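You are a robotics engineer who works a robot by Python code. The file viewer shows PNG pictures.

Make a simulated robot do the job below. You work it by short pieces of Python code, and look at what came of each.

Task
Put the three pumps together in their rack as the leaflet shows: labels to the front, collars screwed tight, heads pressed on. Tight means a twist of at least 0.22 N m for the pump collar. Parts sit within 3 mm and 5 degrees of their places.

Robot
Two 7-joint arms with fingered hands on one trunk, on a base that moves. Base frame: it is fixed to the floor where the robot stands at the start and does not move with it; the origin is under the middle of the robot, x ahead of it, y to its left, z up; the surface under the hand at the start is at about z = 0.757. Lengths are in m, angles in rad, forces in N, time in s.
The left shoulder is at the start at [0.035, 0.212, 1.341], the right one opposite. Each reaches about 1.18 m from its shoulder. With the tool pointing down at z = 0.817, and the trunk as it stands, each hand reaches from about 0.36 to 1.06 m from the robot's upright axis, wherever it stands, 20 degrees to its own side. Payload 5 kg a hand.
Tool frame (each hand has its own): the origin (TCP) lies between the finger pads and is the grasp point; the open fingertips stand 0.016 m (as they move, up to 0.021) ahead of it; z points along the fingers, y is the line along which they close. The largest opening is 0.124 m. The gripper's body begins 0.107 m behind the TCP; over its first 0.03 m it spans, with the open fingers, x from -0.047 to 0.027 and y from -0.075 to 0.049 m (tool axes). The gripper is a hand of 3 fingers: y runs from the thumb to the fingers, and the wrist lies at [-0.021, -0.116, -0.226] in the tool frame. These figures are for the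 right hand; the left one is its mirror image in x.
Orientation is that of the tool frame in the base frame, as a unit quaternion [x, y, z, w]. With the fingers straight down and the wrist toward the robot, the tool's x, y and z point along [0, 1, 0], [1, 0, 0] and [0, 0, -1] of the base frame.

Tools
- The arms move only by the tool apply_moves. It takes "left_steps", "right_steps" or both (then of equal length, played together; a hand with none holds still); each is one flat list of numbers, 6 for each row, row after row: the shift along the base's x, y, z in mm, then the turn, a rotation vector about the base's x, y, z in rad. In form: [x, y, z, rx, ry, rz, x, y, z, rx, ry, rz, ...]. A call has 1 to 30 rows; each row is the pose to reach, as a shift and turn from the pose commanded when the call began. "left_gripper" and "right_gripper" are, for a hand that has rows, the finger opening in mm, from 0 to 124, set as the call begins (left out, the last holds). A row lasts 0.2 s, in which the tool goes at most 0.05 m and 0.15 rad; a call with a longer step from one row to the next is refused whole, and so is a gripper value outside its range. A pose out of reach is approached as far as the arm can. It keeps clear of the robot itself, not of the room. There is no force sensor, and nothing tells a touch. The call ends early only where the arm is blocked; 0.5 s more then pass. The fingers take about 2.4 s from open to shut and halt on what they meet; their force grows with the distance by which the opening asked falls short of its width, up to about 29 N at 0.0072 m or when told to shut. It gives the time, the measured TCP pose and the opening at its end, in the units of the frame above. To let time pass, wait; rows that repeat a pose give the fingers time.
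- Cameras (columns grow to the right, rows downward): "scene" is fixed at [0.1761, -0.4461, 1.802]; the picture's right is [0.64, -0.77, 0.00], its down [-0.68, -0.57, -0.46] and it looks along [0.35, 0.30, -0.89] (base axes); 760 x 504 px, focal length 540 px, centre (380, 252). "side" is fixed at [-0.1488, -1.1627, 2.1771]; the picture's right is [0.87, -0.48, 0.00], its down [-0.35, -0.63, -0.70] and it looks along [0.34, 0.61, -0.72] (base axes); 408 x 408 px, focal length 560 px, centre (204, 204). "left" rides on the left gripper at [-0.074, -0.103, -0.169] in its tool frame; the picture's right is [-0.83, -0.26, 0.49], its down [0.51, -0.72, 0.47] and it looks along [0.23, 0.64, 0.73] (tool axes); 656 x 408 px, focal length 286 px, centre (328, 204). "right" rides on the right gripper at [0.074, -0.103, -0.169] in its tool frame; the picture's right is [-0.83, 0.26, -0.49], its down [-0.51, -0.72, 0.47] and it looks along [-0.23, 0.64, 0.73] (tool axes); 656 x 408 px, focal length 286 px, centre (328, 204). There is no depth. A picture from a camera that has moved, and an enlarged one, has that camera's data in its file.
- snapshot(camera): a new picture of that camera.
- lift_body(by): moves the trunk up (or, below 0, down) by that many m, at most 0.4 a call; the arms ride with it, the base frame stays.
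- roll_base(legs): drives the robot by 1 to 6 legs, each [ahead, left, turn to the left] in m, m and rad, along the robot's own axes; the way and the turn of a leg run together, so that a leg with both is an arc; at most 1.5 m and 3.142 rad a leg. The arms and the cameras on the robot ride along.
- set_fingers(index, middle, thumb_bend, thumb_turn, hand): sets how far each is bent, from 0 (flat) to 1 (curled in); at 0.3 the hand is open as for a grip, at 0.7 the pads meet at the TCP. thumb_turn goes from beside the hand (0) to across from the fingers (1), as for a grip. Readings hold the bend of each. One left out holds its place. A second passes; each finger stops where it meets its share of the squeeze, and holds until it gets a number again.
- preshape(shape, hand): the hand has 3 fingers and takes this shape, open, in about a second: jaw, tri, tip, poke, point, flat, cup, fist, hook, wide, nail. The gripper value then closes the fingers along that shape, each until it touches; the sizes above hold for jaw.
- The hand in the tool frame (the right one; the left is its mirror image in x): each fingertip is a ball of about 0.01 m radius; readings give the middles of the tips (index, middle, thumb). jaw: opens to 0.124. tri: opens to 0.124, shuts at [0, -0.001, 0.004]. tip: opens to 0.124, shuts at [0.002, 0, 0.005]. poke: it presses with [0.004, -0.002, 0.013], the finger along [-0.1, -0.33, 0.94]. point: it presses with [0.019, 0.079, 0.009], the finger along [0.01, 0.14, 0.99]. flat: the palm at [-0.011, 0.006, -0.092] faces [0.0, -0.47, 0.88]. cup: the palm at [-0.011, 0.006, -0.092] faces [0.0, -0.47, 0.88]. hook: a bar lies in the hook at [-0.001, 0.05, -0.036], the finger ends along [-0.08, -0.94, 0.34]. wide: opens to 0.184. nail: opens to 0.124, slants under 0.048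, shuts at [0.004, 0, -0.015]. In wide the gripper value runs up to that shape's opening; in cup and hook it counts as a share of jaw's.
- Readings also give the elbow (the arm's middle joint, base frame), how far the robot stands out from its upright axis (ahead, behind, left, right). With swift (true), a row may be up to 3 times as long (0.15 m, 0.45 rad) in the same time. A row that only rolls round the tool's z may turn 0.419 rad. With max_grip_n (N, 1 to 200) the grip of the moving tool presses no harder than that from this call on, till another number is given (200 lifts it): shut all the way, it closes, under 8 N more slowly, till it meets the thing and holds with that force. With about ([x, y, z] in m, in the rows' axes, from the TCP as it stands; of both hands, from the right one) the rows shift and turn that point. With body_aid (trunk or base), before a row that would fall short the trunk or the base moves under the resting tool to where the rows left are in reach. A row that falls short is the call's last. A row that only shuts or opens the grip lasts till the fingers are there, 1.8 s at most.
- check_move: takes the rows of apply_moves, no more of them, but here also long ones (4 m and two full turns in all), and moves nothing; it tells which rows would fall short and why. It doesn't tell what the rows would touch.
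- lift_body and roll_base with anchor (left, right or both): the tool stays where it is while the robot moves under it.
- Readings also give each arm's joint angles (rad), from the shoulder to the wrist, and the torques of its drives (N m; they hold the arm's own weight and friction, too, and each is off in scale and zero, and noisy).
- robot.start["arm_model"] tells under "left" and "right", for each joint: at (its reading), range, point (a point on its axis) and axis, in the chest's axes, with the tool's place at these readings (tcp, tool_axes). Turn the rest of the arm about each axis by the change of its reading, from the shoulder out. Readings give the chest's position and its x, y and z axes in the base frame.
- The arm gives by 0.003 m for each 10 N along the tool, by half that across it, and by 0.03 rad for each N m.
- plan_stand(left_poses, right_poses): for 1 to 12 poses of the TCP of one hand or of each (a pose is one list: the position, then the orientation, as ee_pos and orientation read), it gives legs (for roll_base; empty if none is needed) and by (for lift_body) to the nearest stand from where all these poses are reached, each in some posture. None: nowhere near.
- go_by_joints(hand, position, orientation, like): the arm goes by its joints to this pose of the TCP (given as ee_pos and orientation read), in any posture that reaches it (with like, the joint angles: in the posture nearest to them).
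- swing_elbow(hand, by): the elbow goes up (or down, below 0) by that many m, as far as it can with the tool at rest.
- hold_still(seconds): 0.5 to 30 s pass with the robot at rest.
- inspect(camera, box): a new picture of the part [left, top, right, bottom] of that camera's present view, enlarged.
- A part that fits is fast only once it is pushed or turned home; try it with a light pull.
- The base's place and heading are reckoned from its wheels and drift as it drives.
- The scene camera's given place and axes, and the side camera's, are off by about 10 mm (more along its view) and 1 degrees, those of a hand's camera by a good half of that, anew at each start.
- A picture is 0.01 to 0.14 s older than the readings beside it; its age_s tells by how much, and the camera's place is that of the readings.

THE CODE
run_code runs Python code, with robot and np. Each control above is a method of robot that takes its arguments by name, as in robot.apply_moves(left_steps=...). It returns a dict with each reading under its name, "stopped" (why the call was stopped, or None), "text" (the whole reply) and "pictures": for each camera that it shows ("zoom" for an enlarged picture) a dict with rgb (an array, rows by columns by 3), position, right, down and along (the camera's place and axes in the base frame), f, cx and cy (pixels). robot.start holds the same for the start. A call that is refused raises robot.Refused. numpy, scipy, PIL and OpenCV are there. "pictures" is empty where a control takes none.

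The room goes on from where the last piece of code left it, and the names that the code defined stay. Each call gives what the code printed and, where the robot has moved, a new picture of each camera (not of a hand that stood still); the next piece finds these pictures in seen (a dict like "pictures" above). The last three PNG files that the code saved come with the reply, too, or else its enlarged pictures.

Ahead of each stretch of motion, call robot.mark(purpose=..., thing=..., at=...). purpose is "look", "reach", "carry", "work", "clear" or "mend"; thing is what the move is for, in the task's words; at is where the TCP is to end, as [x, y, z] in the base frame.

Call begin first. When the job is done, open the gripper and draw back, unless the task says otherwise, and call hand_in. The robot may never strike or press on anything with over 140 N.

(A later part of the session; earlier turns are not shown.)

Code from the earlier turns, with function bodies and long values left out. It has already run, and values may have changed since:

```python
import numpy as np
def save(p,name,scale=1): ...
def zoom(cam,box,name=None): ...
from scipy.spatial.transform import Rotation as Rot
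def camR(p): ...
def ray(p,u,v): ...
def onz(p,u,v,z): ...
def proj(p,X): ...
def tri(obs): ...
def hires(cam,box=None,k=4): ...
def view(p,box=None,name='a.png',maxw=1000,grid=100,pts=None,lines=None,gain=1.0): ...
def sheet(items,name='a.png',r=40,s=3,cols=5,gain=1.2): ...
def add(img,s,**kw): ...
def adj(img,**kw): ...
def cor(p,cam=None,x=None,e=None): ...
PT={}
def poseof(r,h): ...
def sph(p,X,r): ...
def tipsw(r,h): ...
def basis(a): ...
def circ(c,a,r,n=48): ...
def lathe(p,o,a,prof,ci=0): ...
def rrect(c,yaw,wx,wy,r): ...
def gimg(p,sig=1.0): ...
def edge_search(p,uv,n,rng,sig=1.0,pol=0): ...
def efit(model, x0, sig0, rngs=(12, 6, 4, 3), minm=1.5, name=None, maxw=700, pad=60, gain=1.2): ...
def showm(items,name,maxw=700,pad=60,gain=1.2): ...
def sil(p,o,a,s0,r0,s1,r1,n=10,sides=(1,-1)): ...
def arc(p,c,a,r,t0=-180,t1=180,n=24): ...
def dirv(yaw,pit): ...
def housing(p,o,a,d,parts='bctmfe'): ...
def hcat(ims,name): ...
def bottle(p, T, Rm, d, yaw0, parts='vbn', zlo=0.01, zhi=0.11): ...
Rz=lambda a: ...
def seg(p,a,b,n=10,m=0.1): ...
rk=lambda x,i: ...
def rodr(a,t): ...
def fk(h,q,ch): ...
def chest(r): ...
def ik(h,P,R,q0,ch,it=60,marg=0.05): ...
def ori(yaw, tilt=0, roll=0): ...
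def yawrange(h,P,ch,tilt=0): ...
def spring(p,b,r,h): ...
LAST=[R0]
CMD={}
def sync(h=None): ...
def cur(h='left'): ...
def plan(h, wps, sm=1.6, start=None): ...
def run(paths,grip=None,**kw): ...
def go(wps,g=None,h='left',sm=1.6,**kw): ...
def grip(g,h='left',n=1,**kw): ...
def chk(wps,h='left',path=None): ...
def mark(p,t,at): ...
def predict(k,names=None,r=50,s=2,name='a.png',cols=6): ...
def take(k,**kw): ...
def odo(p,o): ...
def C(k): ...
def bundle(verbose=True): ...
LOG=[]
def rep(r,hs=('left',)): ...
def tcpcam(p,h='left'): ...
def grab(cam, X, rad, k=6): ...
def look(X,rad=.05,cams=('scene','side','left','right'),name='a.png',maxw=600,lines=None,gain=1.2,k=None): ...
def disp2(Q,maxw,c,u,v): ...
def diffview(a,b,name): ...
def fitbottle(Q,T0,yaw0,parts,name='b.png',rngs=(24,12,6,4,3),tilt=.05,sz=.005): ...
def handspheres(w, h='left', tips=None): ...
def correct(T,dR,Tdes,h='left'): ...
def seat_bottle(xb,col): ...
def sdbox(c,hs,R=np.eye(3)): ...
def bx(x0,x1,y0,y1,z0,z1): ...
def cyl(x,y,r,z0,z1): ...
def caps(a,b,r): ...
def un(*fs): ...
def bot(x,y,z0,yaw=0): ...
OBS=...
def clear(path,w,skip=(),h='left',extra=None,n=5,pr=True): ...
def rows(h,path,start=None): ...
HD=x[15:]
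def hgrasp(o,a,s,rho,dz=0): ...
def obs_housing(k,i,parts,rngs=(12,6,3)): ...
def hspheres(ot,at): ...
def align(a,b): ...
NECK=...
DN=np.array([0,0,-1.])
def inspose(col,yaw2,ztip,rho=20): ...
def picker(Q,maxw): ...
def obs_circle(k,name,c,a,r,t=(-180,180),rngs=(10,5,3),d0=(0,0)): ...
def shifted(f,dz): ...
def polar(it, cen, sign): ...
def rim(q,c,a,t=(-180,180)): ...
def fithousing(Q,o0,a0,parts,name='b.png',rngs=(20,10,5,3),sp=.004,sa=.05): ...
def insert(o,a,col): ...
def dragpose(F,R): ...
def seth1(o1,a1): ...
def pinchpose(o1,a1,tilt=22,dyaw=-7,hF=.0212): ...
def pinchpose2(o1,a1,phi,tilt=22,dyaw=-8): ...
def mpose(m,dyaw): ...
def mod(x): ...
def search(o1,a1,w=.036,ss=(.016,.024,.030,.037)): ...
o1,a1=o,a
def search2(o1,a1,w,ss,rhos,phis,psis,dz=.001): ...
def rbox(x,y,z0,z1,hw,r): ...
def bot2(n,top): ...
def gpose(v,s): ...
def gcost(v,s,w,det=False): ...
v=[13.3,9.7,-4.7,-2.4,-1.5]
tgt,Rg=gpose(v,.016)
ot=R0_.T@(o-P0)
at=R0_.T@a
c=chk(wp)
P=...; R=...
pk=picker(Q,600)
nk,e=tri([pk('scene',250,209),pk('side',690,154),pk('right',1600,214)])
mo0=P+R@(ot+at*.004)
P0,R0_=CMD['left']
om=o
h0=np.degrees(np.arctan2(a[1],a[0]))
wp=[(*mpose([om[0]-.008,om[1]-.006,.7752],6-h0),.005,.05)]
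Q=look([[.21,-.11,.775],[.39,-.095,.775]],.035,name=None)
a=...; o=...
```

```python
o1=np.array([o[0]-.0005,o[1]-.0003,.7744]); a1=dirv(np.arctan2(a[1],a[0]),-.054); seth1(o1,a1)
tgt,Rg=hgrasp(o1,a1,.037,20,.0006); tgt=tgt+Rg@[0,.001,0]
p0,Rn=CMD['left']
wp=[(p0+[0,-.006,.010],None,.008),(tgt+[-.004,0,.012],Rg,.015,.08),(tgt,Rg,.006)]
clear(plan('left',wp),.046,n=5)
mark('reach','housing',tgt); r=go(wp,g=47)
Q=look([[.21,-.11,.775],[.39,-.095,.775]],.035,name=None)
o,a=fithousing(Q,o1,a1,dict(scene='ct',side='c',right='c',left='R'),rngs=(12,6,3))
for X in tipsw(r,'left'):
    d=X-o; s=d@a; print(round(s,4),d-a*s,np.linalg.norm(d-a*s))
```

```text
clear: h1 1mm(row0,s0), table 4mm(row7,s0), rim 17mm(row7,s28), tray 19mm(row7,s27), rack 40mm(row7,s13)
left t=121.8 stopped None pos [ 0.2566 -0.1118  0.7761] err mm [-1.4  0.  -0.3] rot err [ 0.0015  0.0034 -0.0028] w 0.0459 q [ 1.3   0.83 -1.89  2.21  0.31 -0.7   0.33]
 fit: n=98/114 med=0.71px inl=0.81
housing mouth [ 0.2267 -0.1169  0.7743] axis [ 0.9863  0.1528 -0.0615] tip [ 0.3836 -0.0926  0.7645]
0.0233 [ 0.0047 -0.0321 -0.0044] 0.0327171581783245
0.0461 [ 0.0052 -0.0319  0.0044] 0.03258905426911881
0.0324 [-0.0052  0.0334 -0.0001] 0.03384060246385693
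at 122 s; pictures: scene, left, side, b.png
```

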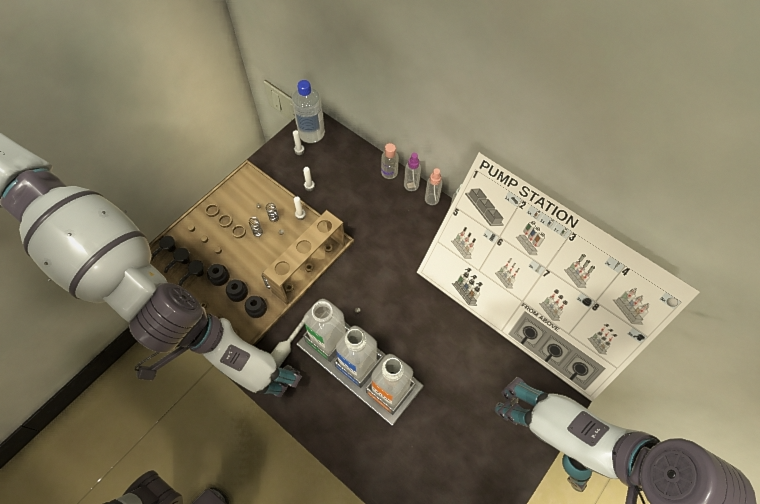

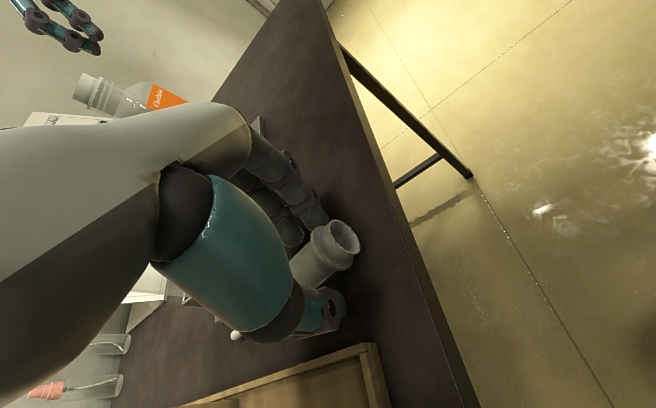

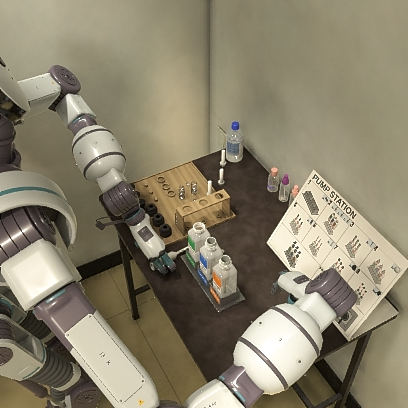

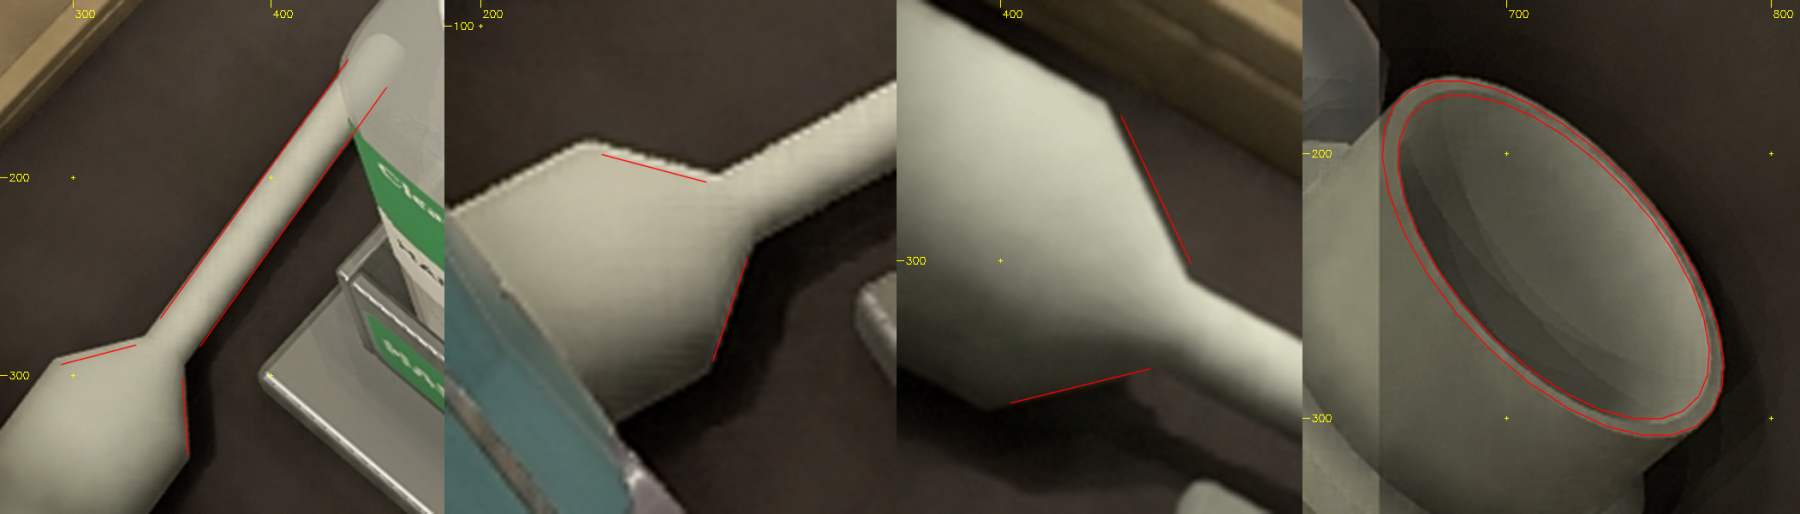

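```python
r=grip(0,max_grip_n=14); print(r['left_fingertips'])
P,R=CMD['left']; ot=R.T@(o-P)+[0,-.001,0]; at=R.T@a; print(ot,at)
del OBS['h1']
y2=0; Ph,Rh=inspose('green',y2,.012); Pl,Rl=inspose('green',y2,-.099)
wp=[(P+[-.015,0,.04],None,.02),((.225,-.12,.96),ori(-60,0,-5)),(Ph+[-.05,.02,.02],ori(y2-12,0,-58)),(Ph,Rh)]
clear(plan('left',wp),.025,skip=('table',),extra=hspheres(ot,at),n=6); clear([(Pl,Rl)],.045); c=chk(wp+[(Pl,Rl)])
if 'every row' in c['text'] and .018<r['left_gripper_width']<.028:
    mark('carry','housing',Pl); r=go(wp); print(r['left_fingertips'],r['left_elbow'])
    P,R=CMD['left']
    Q=look([P+R@ot,P+R@(ot+at*.16)],.03,name=None)
    o,a=fithousing(Q,P+R@ot,R@at,dict(scene='Rf',side='RLt',right='te'),rngs=(25,15,8,5,3))
```

```text
left t=123.3 stopped None pos [ 0.2564 -0.1121  0.7764] err mm [-1.6 -0.3 -0. ] rot err [ 0.0015  0.0034 -0.0028] w 0.0219 q [ 1.3   0.83 -1.89  2.22  0.31 -0.7   0.33]
[[-0.0093, 0.0194, 0.0048], [0.0162, 0.0189, 0.0042], [0.0001, -0.0265, 0.0042]]
[-0.0309 -0.0004 -0.0072] [ 0.937  -0.013   0.3491]
clear: rack 12mm(row0,s68), green 16mm(row18,s73), rim 28mm(row0,s28), tray 31mm(row0,s27), stand 42mm(row3,s73), blue 55mm(row18,s73)
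clear: green 10mm(row0,s13), blue 58mm(row0,s0), stand 93mm(row0,s51), rack 121mm(row0,s13), orange 131mm(row0,s13)
22 rows: every row is in reach
left fingertips at the last pose, as now bent (base frame): [[0.395, -0.163, 0.959], [0.396, -0.154, 0.936], [0.35, -0.158, 0.951]]
left t=127.8 stopped None pos [ 0.3765 -0.153   1.0634] err mm [ 0.4  1.6 -0.5] rot err [ 0.0032 -0.0015  0.0015] w 0.022 q [ 0.83  0.96 -1.01  2.3   0.36 -0.46  1.96]
[[-0.0078, 0.0191, 0.0045], [0.0146, 0.0193, 0.0044], [0.0005, -0.024, 0.0041]] [0.0525, 0.4579, 1.0964]
 fit: n=179/192 med=0.28px inl=0.98
housing mouth [ 0.3744 -0.1547  1.0915] axis [-0.0206 -0.0818 -0.9964] tip [ 0.3711 -0.1677  0.933 ]
at 128 s; pictures: scene, left, side, b.png
```

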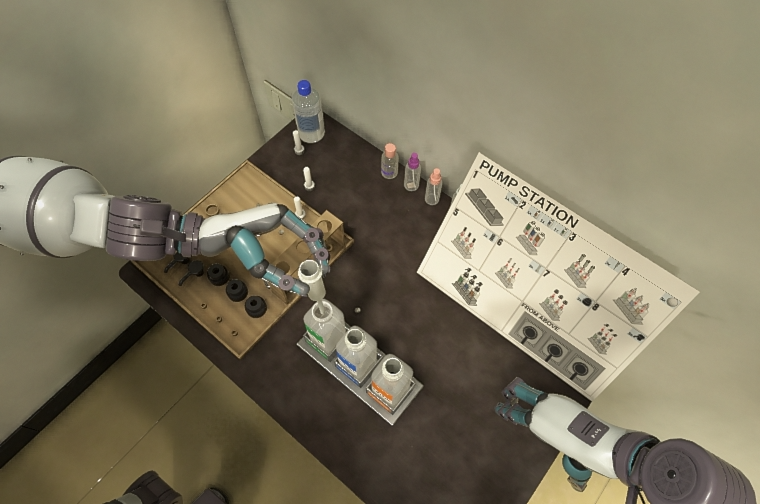

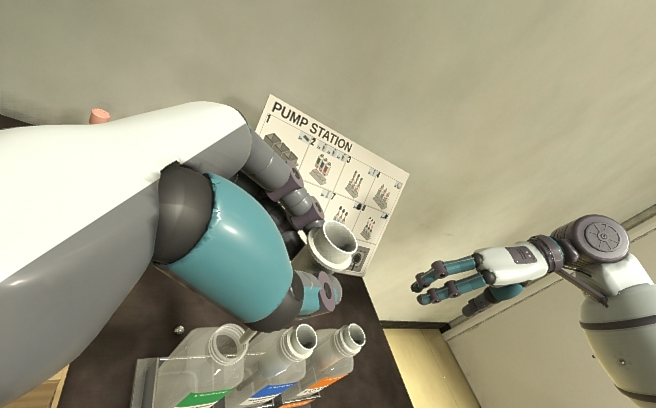

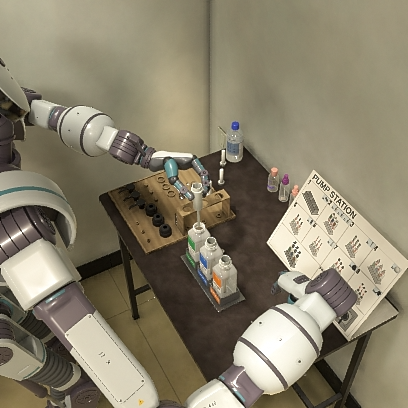

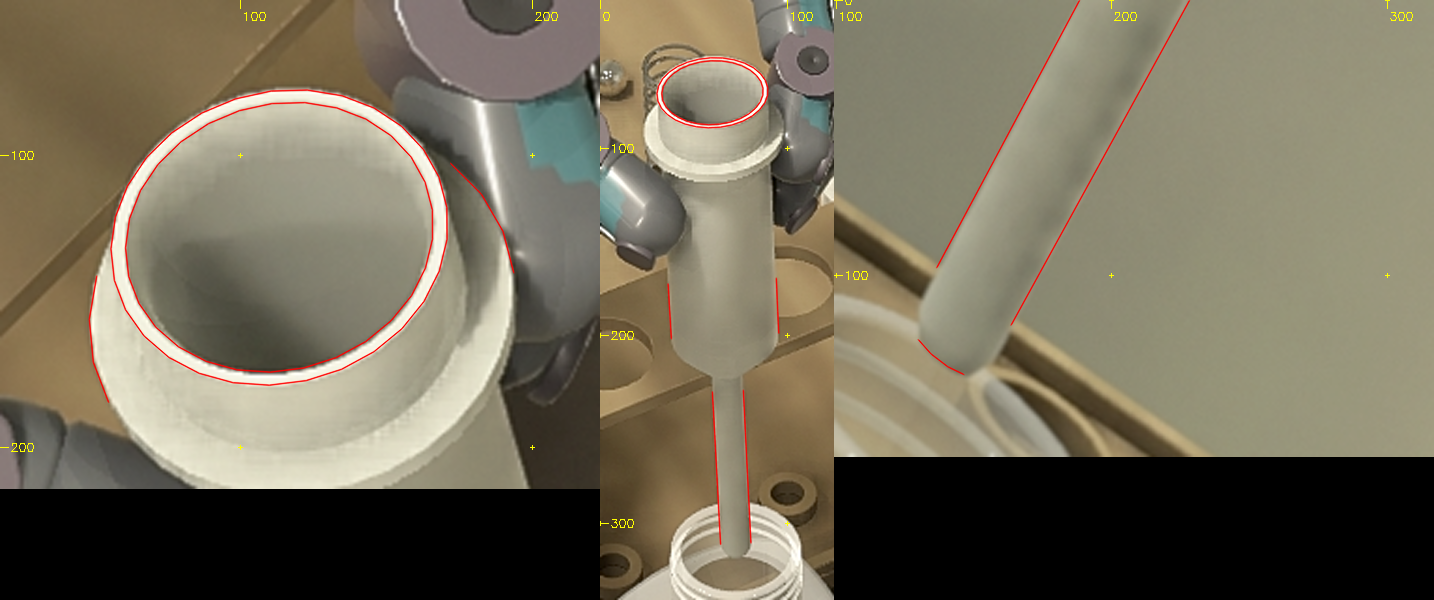

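```python
Qn=look([NECK['green']],.03,('scene','side'),name=None)
def mod(x): return [it for q in Qn.values() for it in arc(q,np.array([x[0],x[1],.9243]),[0,0,1],.0177,75,285,24)]
x=efit(mod,NECK['green'][:2],[.002]*2,rngs=(6,4,3),name='a.png',maxw=500); print(x,NECK['green']); NECK['green'][:2]=x
o,a=insert(o,a,'green')
```

```text
fit: n=44/48 med=0.22px inl=0.89
[ 0.3757 -0.1584] [ 0.3753 -0.1586  0.9243]
clear: green 15mm(row10,s13), blue 56mm(row10,s26), stand 106mm(row10,s51), rack 125mm(row10,s13), orange 131mm(row10,s0)
left t=130.3 stopped None pos [ 0.3778 -0.1557  0.9552] err mm [-0.2  0.3 -1.1] rot err [ 0.0021 -0.0022  0.0012] w 0.0228 q [ 0.71  0.89 -1.04  2.17  0.22 -0.38  1.9 ]
 fit: n=136/140 med=0.29px inl=0.99
housing mouth [ 0.3755 -0.1605  0.9837] axis [ 0.0395  0.0684 -0.9969] tip [ 0.3818 -0.1496  0.8252]
at 130 s; pictures: scene, left, side, a.png, b.png
```

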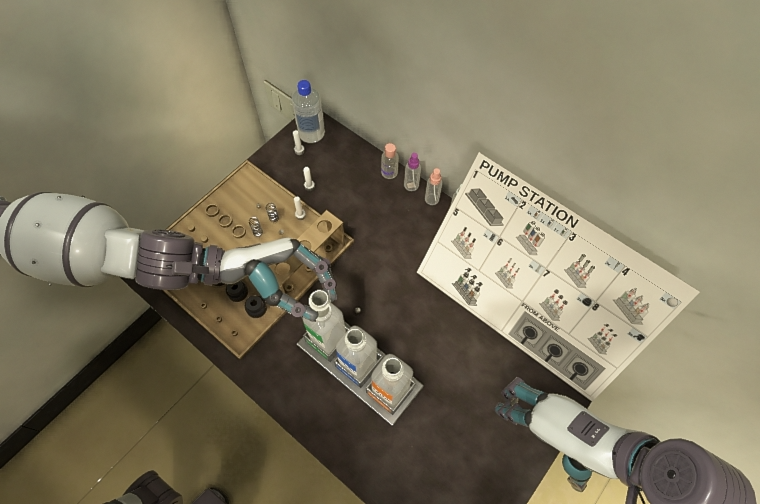

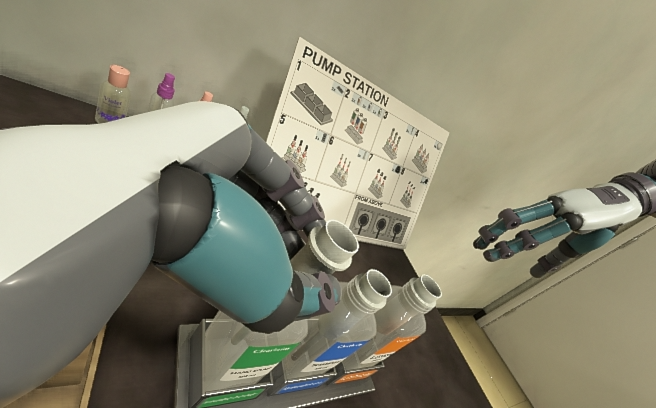

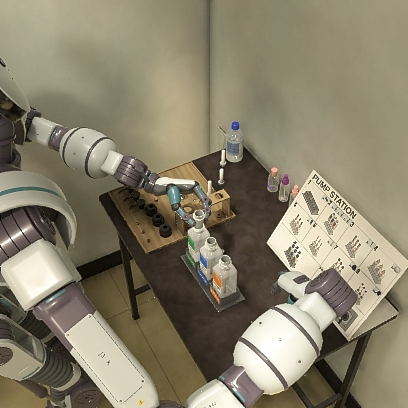

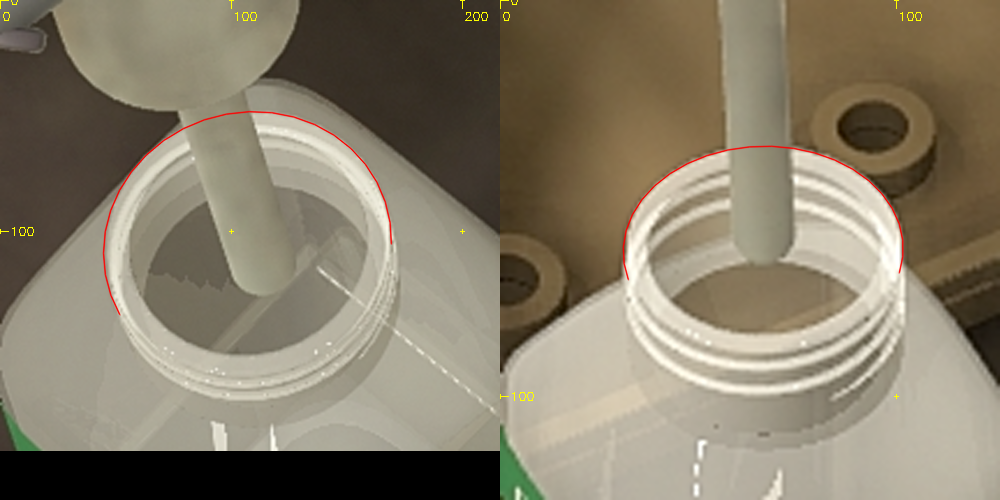

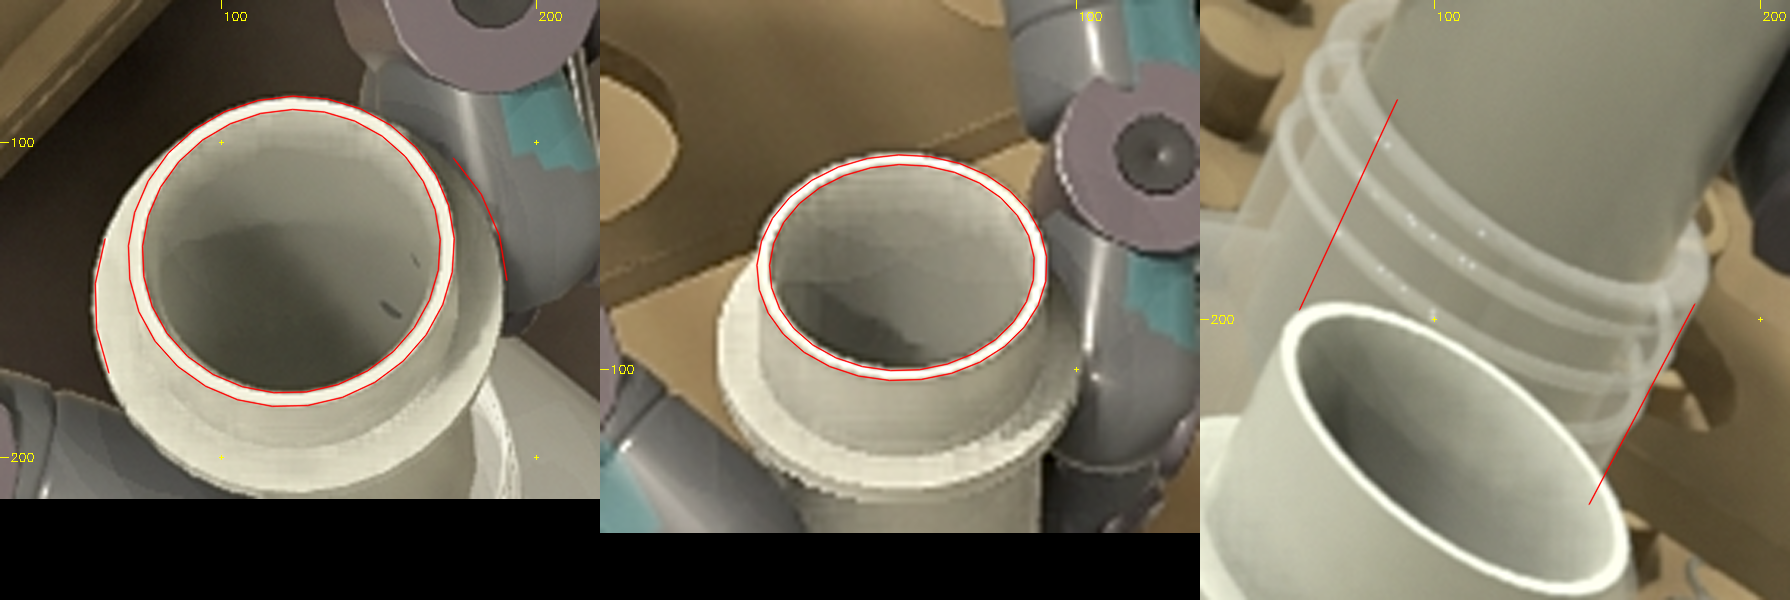

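```python
go([(CMD['left'][0]-[0,0,.005],None,.005)],sm=1)
mark('clear','housing',CMD['left'][0]+[0,0,.03]); r=grip(45)
OBS['green']=bot2(NECK['green'],.939)
COLS=('green','blue','orange')
def mouths(cols=COLS,cams=('scene','side'),name='a.png',Q=None):
    Q=Q or look([NECK[c]+[0,0,.014] for c in cols],.025,cams,name=None)
    def mod(x): return [it for i in range(len(cols)) for q in Q.values() for it in rim(q,x[3*i:3*i+3],DN)]
    x=efit(mod,[v for c in cols for v in (MO[c] if c in MO else NECK[c]+[0,0,.0145])],[.002]*3*len(cols),rngs=(8,5,3),name=name,maxw=700,pad=30)
    MO.update(zip(cols,x.reshape(-1,3))); print({c:MO[c] for c in cols})
MO={}; mouths()
BALL={'b1':PT['ball1'].copy(),'b2':np.array([.4865,.0795,.7702]),'b3':PT['ball3'].copy()}
def ballit(q,X,r=.0055):
    n=X-q['position']; return [(q,circ(X,n,r,30))]
qs=C('sc0'); qd=C('sd0')
BALL['b2']=onz(qs,997.5,974,PT['ball1'][2]); print(BALL)
Q=look(list(BALL.values()),.02,('scene',),name=None); q=Q['scene']
hcat([view(q,[*(proj(q,X)-40),*(proj(q,X)+40)],None,400,0,lines=[proj(q,ballit(q,X)[0][1])]) for X in BALL.values()],'b.png')
```

```text
left t=131.1 stopped None pos [ 0.3781 -0.1567  0.9511] err mm [ 0.1 -0.7 -0.2] rot err [ 0.0021 -0.0022  0.0012] w 0.0228 q [ 0.7   0.89 -1.04  2.16  0.21 -0.38  1.89]
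left t=132.5 stopped None pos [ 0.378  -0.1567  0.9508] err mm [-0.  -0.7 -0.5] rot err [ 0.0021 -0.0022  0.0012] w 0.0428 q [ 0.7   0.89 -1.04  2.16  0.21 -0.38  1.89]
 fit: n=360/360 med=0.23px inl=0.99
{'green': array([ 0.3758, -0.1583,  0.9383]), 'blue': array([ 0.3736, -0.2358,  0.938 ]), 'orange': array([ 0.3753, -0.315 ,  0.9378])}
{'b1': array([0.5036, 0.1655, 0.7701]), 'b2': array([0.4877, 0.0806, 0.7701]), 'b3': array([ 0.4583, -0.1622,  0.7622])}
at 133 s; pictures: scene, left, side, a.png, b.png
```

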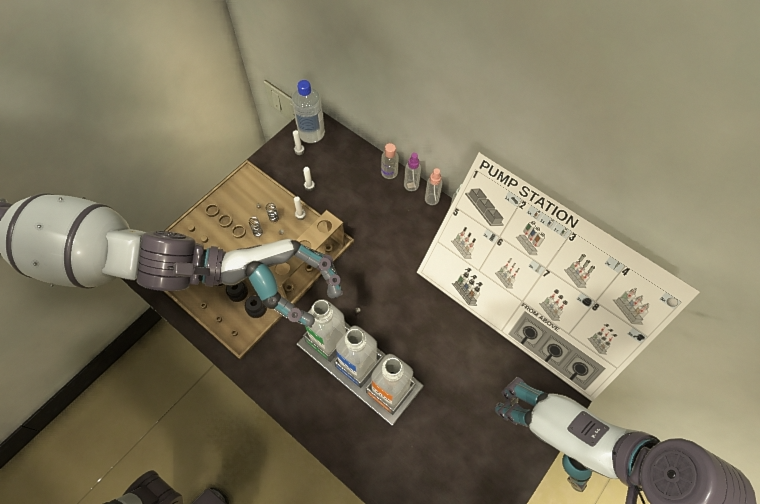

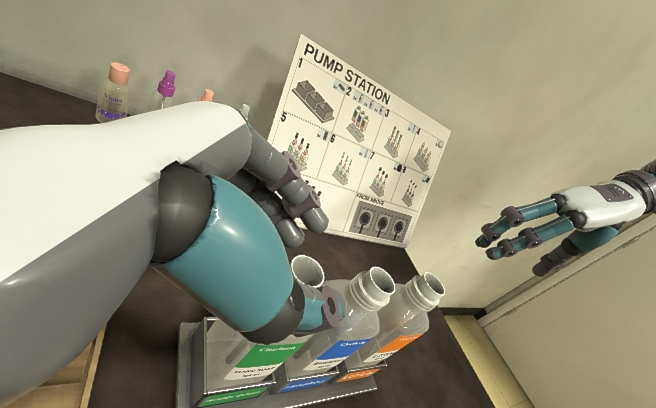

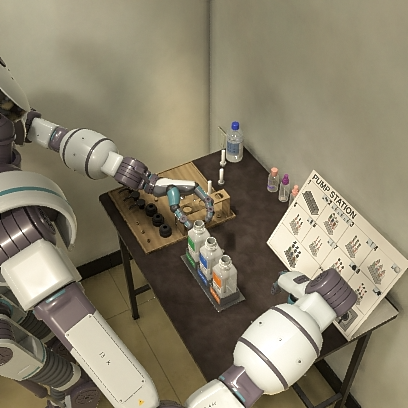

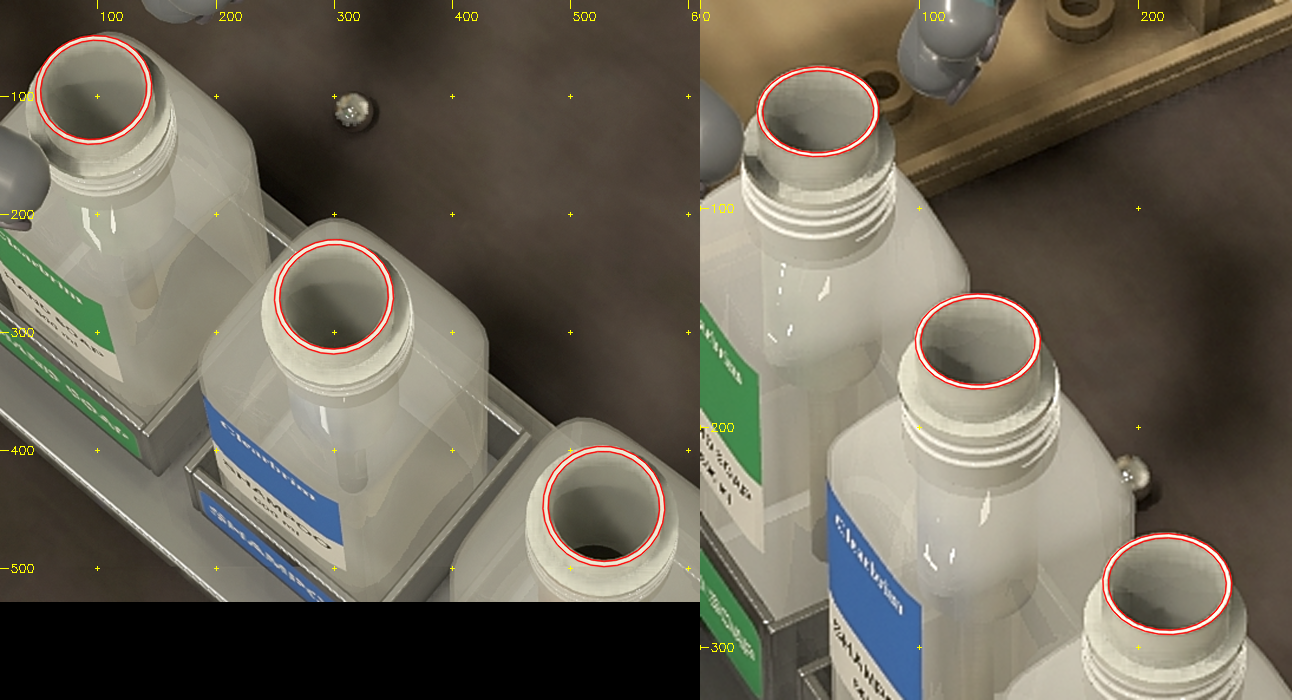

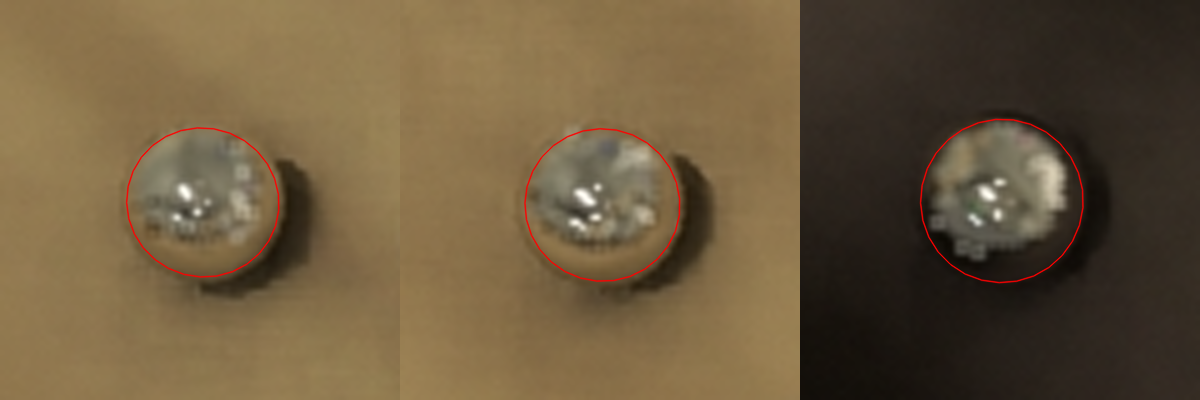

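```python
B=BALL['b1']; Rg=ori(-10); p0=CMD['left'][0]
wp=[(p0+[0,.005,.035],None,.02),((.44,.02,.97),ori(-5,0,-30)),(B+[0,0,.11],Rg)]
clear(plan('left',wp),.045,n=5); c=chk(wp+[(B,Rg)])
if 'every row' in c['text']:
    mark('reach','ball',B); r=go(wp)
    r=robot.preshape(shape='nail',hand='left'); LAST[0]=r; print(r['left_fingertips'],r['left_bend'],r['left_gripper_width'],r['time_s'])
    r=go([(B+[0,0,.07],Rg,.005)],g=22); print(r['left_fingertips'],r['left_bend'])
    P,R=CMD['left']
    Q=look([B,P+R@[0,0,-.07]],.06,('scene','side','left'),maxw=700,lines=lambda q:[sph(q,X,.01) for X in tipsw(r,'left')]+[sph(q,B,.006)],gain=1.4)
```

```text
clear: green 8mm(row0,s13), s1 57mm(row12,s0), blue 57mm(row0,s26), p3 61mm(row11,s0), s2 62mm(row11,s26)
16 rows: every row is in reach
left fingertips at the last pose, as now bent (base frame): [[0.533, 0.151, 0.765], [0.538, 0.176, 0.765], [0.471, 0.171, 0.766]]
left t=134.3 stopped stopped in row 7 (left hand): the arm was blocked; the commanded pose is now the measured one pos [ 0.4134 -0.0546  0.9751] err mm [ -90.2 -220.1   95. ] rot err [-0.795   0.0652  0.1114] w 0.0428 q [ 1.11  1.11 -1.3   2.19  0.61 -0.51  1.6 ]
time_s: 134.3
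left_ee_pos: [0.4134, -0.0546, 0.9751]
left_orientation: [0.67, 0.633, -0.273, 0.276]
left_gripper_width: 0.0428
left_shape: jaw
left_bend: [0.56, 0.56, 0.57, 1.0]
left_fingertips: [[-0.0094, 0.0313, 0.0049], [0.0158, 0.0321, 0.0052], [0.0, -0.0323, 0.0038]]
left_joint angles: [1.114, 1.108, -1.3, 2.192, 0.611, -0.513, 1.604]
left_joint torques: [27.91, 18.71, 14.46, 10.17, -0.86, 1.37, -0.03]
left_elbow: [0.0644, 0.4956, 1.188]
right_ee_pos: [0.4218, -0.5589, 0.9581]
right_orientation: [0.088, 0.996, 0.0, 0.0]
right_gripper_width: 0.1238
right_shape: jaw
right_bend: [0.3, 0.3, 0
[[-0.0006, 0.0707, 0.0021], [0.0124, -0.0032, -0.0522], [0.0, -0.0711, 0.0014]] [0.3, 0.9, 0.33, 1.0] 0.1191 135.2
left t=137.7 stopped None pos [ 0.4123 -0.0556  0.9359] err mm [ -91.3 -221.1   95.8] rot err [-0.797   0.0639  0.1128] w 0.025 q [ 1.04  1.08 -1.29  2.14  0.54 -0.47  1.61]
[[-0.0044, 0.0211, -0.0137], [0.0128, -0.0055, -0.0571], [-0.0031, -0.0241, -0.0168]] [0.72, 0.93, 0.5, 1.0]
at 138 s; pictures: scene, left, side, a.png
```

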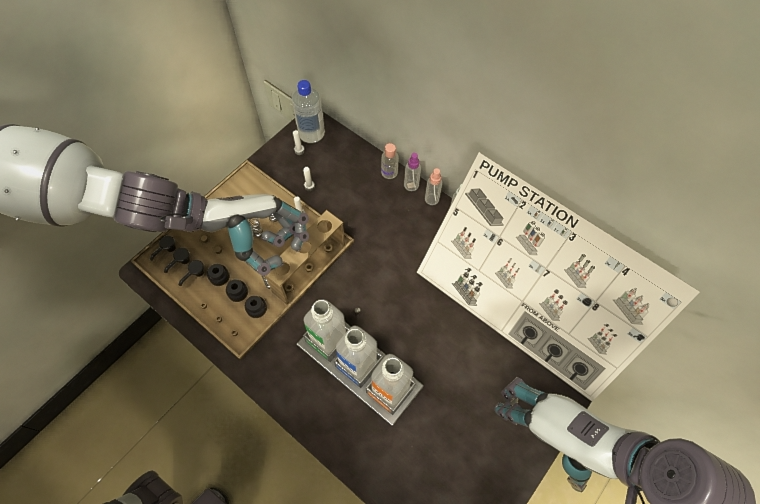

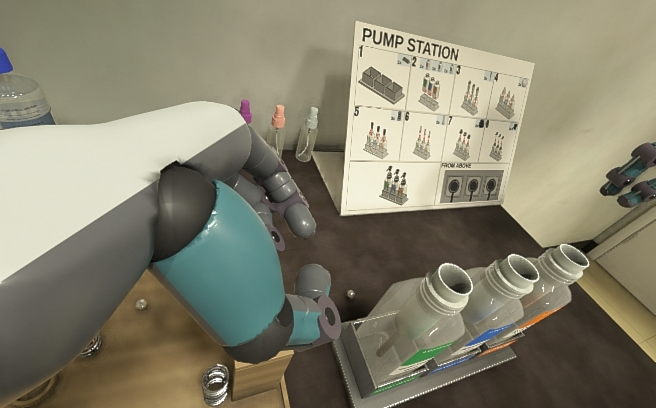

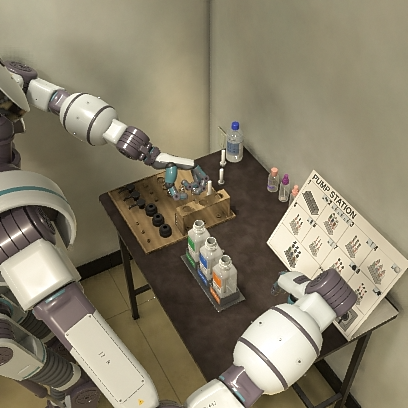

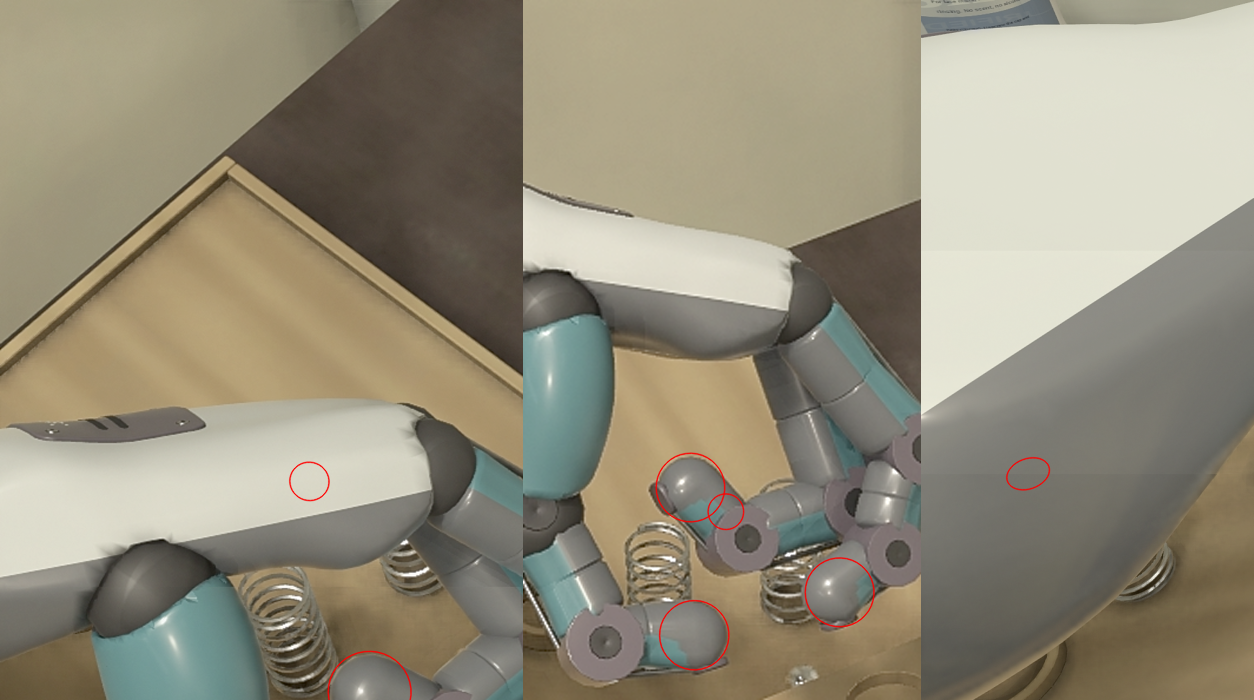

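```python
class Stop(Exception): pass
def run(paths,grip=None,**kw):
    n=max(len(p) for p in paths.values()); paths={h:p+[p[-1]]*(n-len(p)) for h,p in paths.items()}
    nc=-(-n//30); sz=-(-n//nc)
    for i in range(0,n,sz):
        a={h+'_steps':rows(h,p[i:i+sz]) for h,p in paths.items()}
        if i==0 and grip: a.update({h+'_gripper':g for h,g in grip.items()})
        r=robot.apply_moves(**a,**kw)
        for h,p in paths.items(): CMD[h]=p[i:i+sz][-1]
        if r['stopped']:
            LAST[0]=r
            for h in paths: sync(h)
            print(r['text'][:900]); raise Stop(r['stopped'])
    rep(r,paths.keys()); print('   elbow',r['left_elbow'],'out',r['stands out']); return r
sync('left'); r=LAST[0]
p=robot.inspect(camera='left',box=[0,0,656,408])['pictures']['zoom']; Pc,Rc=tcpcam(p); print(CMD['left'][0],Pc)
CMD['left']=((CMD['left'][0]+Pc)/2,Rot.from_matrix([CMD['left'][1],Rc]).mean().as_matrix())
print(r['left_elbow'],r['stands out'],r['robot x, y, heading'])
k=2250/1400
o1_,d1=ray(C('sc0'),525*k,135*k); o2_,d2=ray(C('sd0'),540,150)
t=np.linalg.solve(np.array([d1[:2],-d2[:2]]).T,(o2_-o1_)[:2]); print('room corner',o1_+t[0]*d1,o2_+t[1]*d2)
print([ (round(l['q'][0],2), fk('left',l['q'],l['ch'])[2][3].round(2).tolist()) for l in LOG if l['h']=='left'][-24::2])
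z=zoom('side',[0,20,200,220],'a.png')
```

```text
[ 0.4123 -0.0556  0.9359] [ 0.411  -0.0532  0.9347]
[0.0624, 0.4881, 1.1651] [0.645, 0.26, 0.702, 0.7] [-0.1577, -0.128, -0.004]
room corner [0.8194 0.5611 0.5401] [0.8194 0.5611 0.5996]
[(0.76, [0.08, 0.35, 0.99]), (0.66, [0.04, 0.35, 0.98]), (0.79, [0.08, 0.36, 1.01]), (0.58, [0.02, 0.32, 0.95]), (0.59, [0.02, 0.32, 0.95]), (1.61, [0.19, 0.44, 1.25]), (1.89, [0.3, 0.32, 1.34]), (1.38, [0.2, 0.39, 1.16]), (1.3, [0.17, 0.41, 1.15]), (0.83, [0.05, 0.46, 1.1]), (0.7, [0.03, 0.44, 1.05]), (1.11, [0.07, 0.49, 1.19])]
at 138 s; pictures: a.png
```

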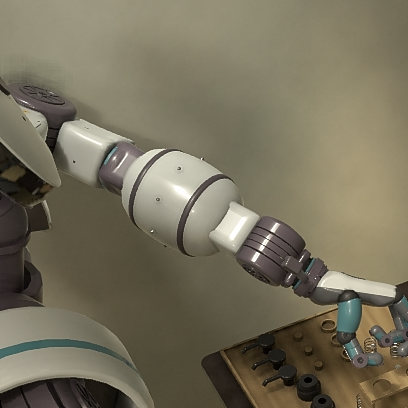

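```python
LL=[l for l in LOG if l['h']=='left']
def simq(q,path,ch,h='left'):
    out=[]
    for P,R in path:
        q,ok=ik(h,P,R,q,ch,30,0.0); out.append((q,ok,fk(h,q,ch)[2]))
    return out
for a,b in zip(LL[:-1],LL[1:]):
    if np.linalg.norm(a['meas'][0]-b['meas'][0])>.1 or np.abs(np.array(a['q'])-b['q']).max()>.5:
        s=simq(np.array(a['q']),plan('left',[(b['meas'][0],b['meas'][1],.02,.07)],start=a['meas']),b['ch'])
        print(s[-1][2][3].round(2),fk('left',b['q'],b['ch'])[2][3].round(2))
JP=fk('left',r['left_joint angles'],chest(r))[2]; sh,el,wr=JP[1],JP[3],JP[5]; ax=(wr-sh)/np.linalg.norm(wr-sh)
print(sh,el,wr); print([(sh+rodr(ax,t)@(el-sh)).round(3).tolist() for t in np.radians([-50,-30,-10,0,10,30,50])])
```

```text
[0.15 0.11 0.95] [0.19 0.14 0.98]
[0.2  0.27 1.04] [0.2  0.27 1.04]
[0.25 0.21 1.07] [0.25 0.21 1.06]
[0.22 0.23 1.04] [0.22 0.22 1.03]
[0.27 0.03 1.07] [0.28 0.05 1.08]
[0.32 0.05 1.15] [0.23 0.25 1.06]
[-0.05  0.37  0.96] [-0.04  0.38  0.97]
[-0.09  0.03  0.86] [-0.02  0.16  0.88]
[-0.06  0.18  0.88] [-0.06  0.19  0.88]
[0.33 0.23 1.34] [0.24 0.28 1.09]
[-0.    0.28  0.92] [0.01 0.31 0.94]
[-0.02  0.32  0.94] [-0.02  0.32  0.93]
[0.05 0.33 0.97] [0.08 0.35 0.99]
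[0.02 0.32 0.95] [0.02 0.32 0.95]
[0.19 0.44 1.25] [0.19 0.44 1.25]
[0.31 0.28 1.37] [0.3  0.32 1.34]
[0.24 0.37 1.22] [0.22 0.38 1.2 ]
[0.03 0.44 1.06] [0.05 0.46 1.1 ]
[0.03 0.44 1.06] [0.03 0.44 1.06]
[0.07 0.49 1.19] [0.07 0.49 1.19]
[-0.1232  0.0832  1.342 ] [0.0634 0.4884 1.1656] [0.3028 0.1269 1.0744]
[[-0.07, 0.314, 0.925], [-0.029, 0.413, 1.006], [0.03, 0.474, 1.109], [0.063, 0.488, 1.166], [0.099, 0.491, 1.223], [0.17, 0.462, 1.332], [0.236, 0.391, 1.424]]
at 138 s; pictures: none, as the robot has not moved
```

```python
mark('mend','left elbow, away from the wall',CMD['left'][0])
r=robot.swing_elbow(hand='left',by=-.2); LAST[0]=r; print(r['stopped'],r['left_elbow'],r['left_ee_pos'],CMD['left'][0],r['stands out'],r['left_joint angles'])
def armchk(wp=None,path=None,h='left',pr=True):
    path=path or plan(h,wp); r=LAST[0]; s=simq(np.array(r[h+'_joint angles']),path,chest(r),h)
    E=np.array([x[2][3] for x in s]); Wr=np.array([x[2][5] for x in s])
    F=np.array([E+(Wr-E)*t for t in np.linspace(0,1,8)]); rad=np.array([.075,.07,.07,.095,.10,.095,.065,.065])[:,None]
    d=sorted(((f(F)-rad).min(),k) for k,f in OBS.items())[:2]
    if pr: print('arm: ok',all(x[1] for x in s),'elbow ymax %.3f'%E[:,1].max(),'end',E[-1].round(2),'forearm',[(k,round(v*1000)) for v,k in d],'q',s[-1][0].round(2))
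    return E[:,1].max()<.455 and d[0][0]>.01
def safe(wp,h='left'):
    ok=armchk(wp,h=h); path=plan(h,wp); st=max(1,-(-len(path)//30)); c=robot.check_move(**{h+'_steps':rows(h,path[::-1][::st][::-1])})
    if 'every row' not in c['text']: raise Stop(c['text'][:400])
    if not ok: raise Stop('arm too near the room')
for yaw in(-10,-30,10): armchk([(B+[0,-.02,.13],ori(yaw)),(B+[0,0,0],ori(yaw))])
```

```text
None [-0.0476, 0.3747, 0.9698] [0.4128, -0.0559, 0.9357] [ 0.4116 -0.0544  0.9353] [0.646, 0.26, 0.6, 0.7] [0.377, 0.691, -0.398, 2.142, 0.85, -0.88, 0.869]
arm: ok True elbow ymax 0.438 end [0.01 0.42 1.03] forearm [('hd1', 118), ('hd2', 126)] q [ 0.57  0.83 -0.61  1.79  0.56 -0.96  0.49]
arm: ok True elbow ymax 0.455 end [0.02 0.44 1.05] forearm [('hd1', 128), ('hd2', 141)] q [ 0.63  0.88 -0.66  1.71  0.91 -0.85  0.  ]
arm: ok True elbow ymax 0.409 end [0.01 0.4  1.  ] forearm [('hd1', 110), ('hd2', 112)] q [ 0.55  0.76 -0.59  1.82  0.3  -1.16  0.87]
at 140 s; pictures: scene, left, side
```

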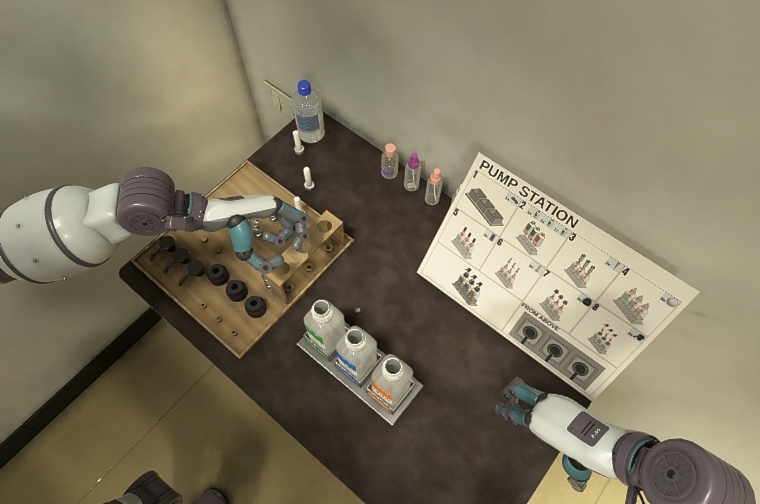

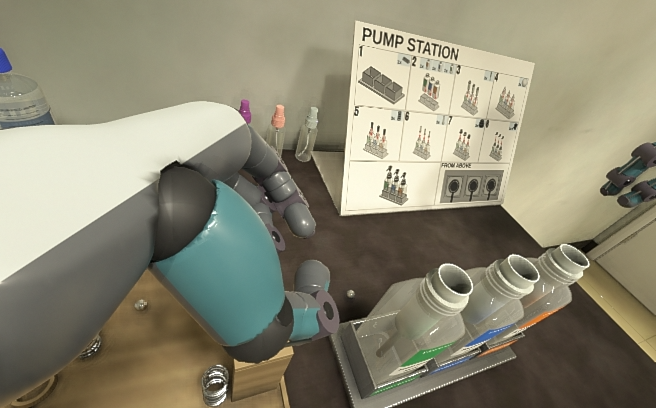

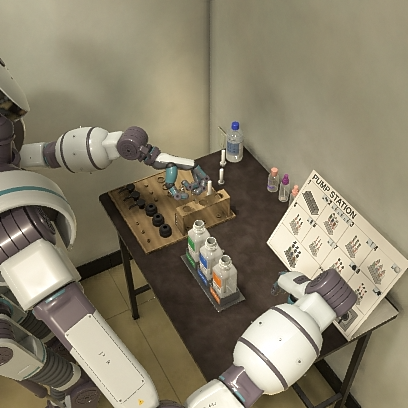

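```python
P,R=CMD['left']; tw=P+np.array(r['left_fingertips'])@R.T; print(r['left_fingertips'],r['left_gripper_width'])
Q=look([tw[0],tw[2]],.04,name=None,k=6)
def toolgrid(q):
    L=[sph(q,X,.01) for X in tw]
    for z in(-.02,-.01,0,.01): L.append((proj(q,P+np.array([[-.004,y,z] for y in(-.05,.05)])@R.T),1))
    for y in(-.04,-.02,0,.02,.04): L.append((proj(q,P+np.array([[-.004,y,z] for z in(-.02,.01)])@R.T),1))
    return L
view(Q['side'],None,'a.png',1000,0,lines=toolgrid(Q['side']),gain=1.2); view(Q['scene'],None,'b.png',1000,0,lines=toolgrid(Q['scene']),gain=1.2); view(Q['left'],None,'c.png',900,0,lines=toolgrid(Q['left']),gain=1.2)
```

```text
[[-0.0048, 0.0205, -0.0147], [0.0131, -0.0052, -0.0561], [-0.0033, -0.0208, -0.0171]] 0.0219
at 140 s; pictures: a.png, b.png, c.png
```

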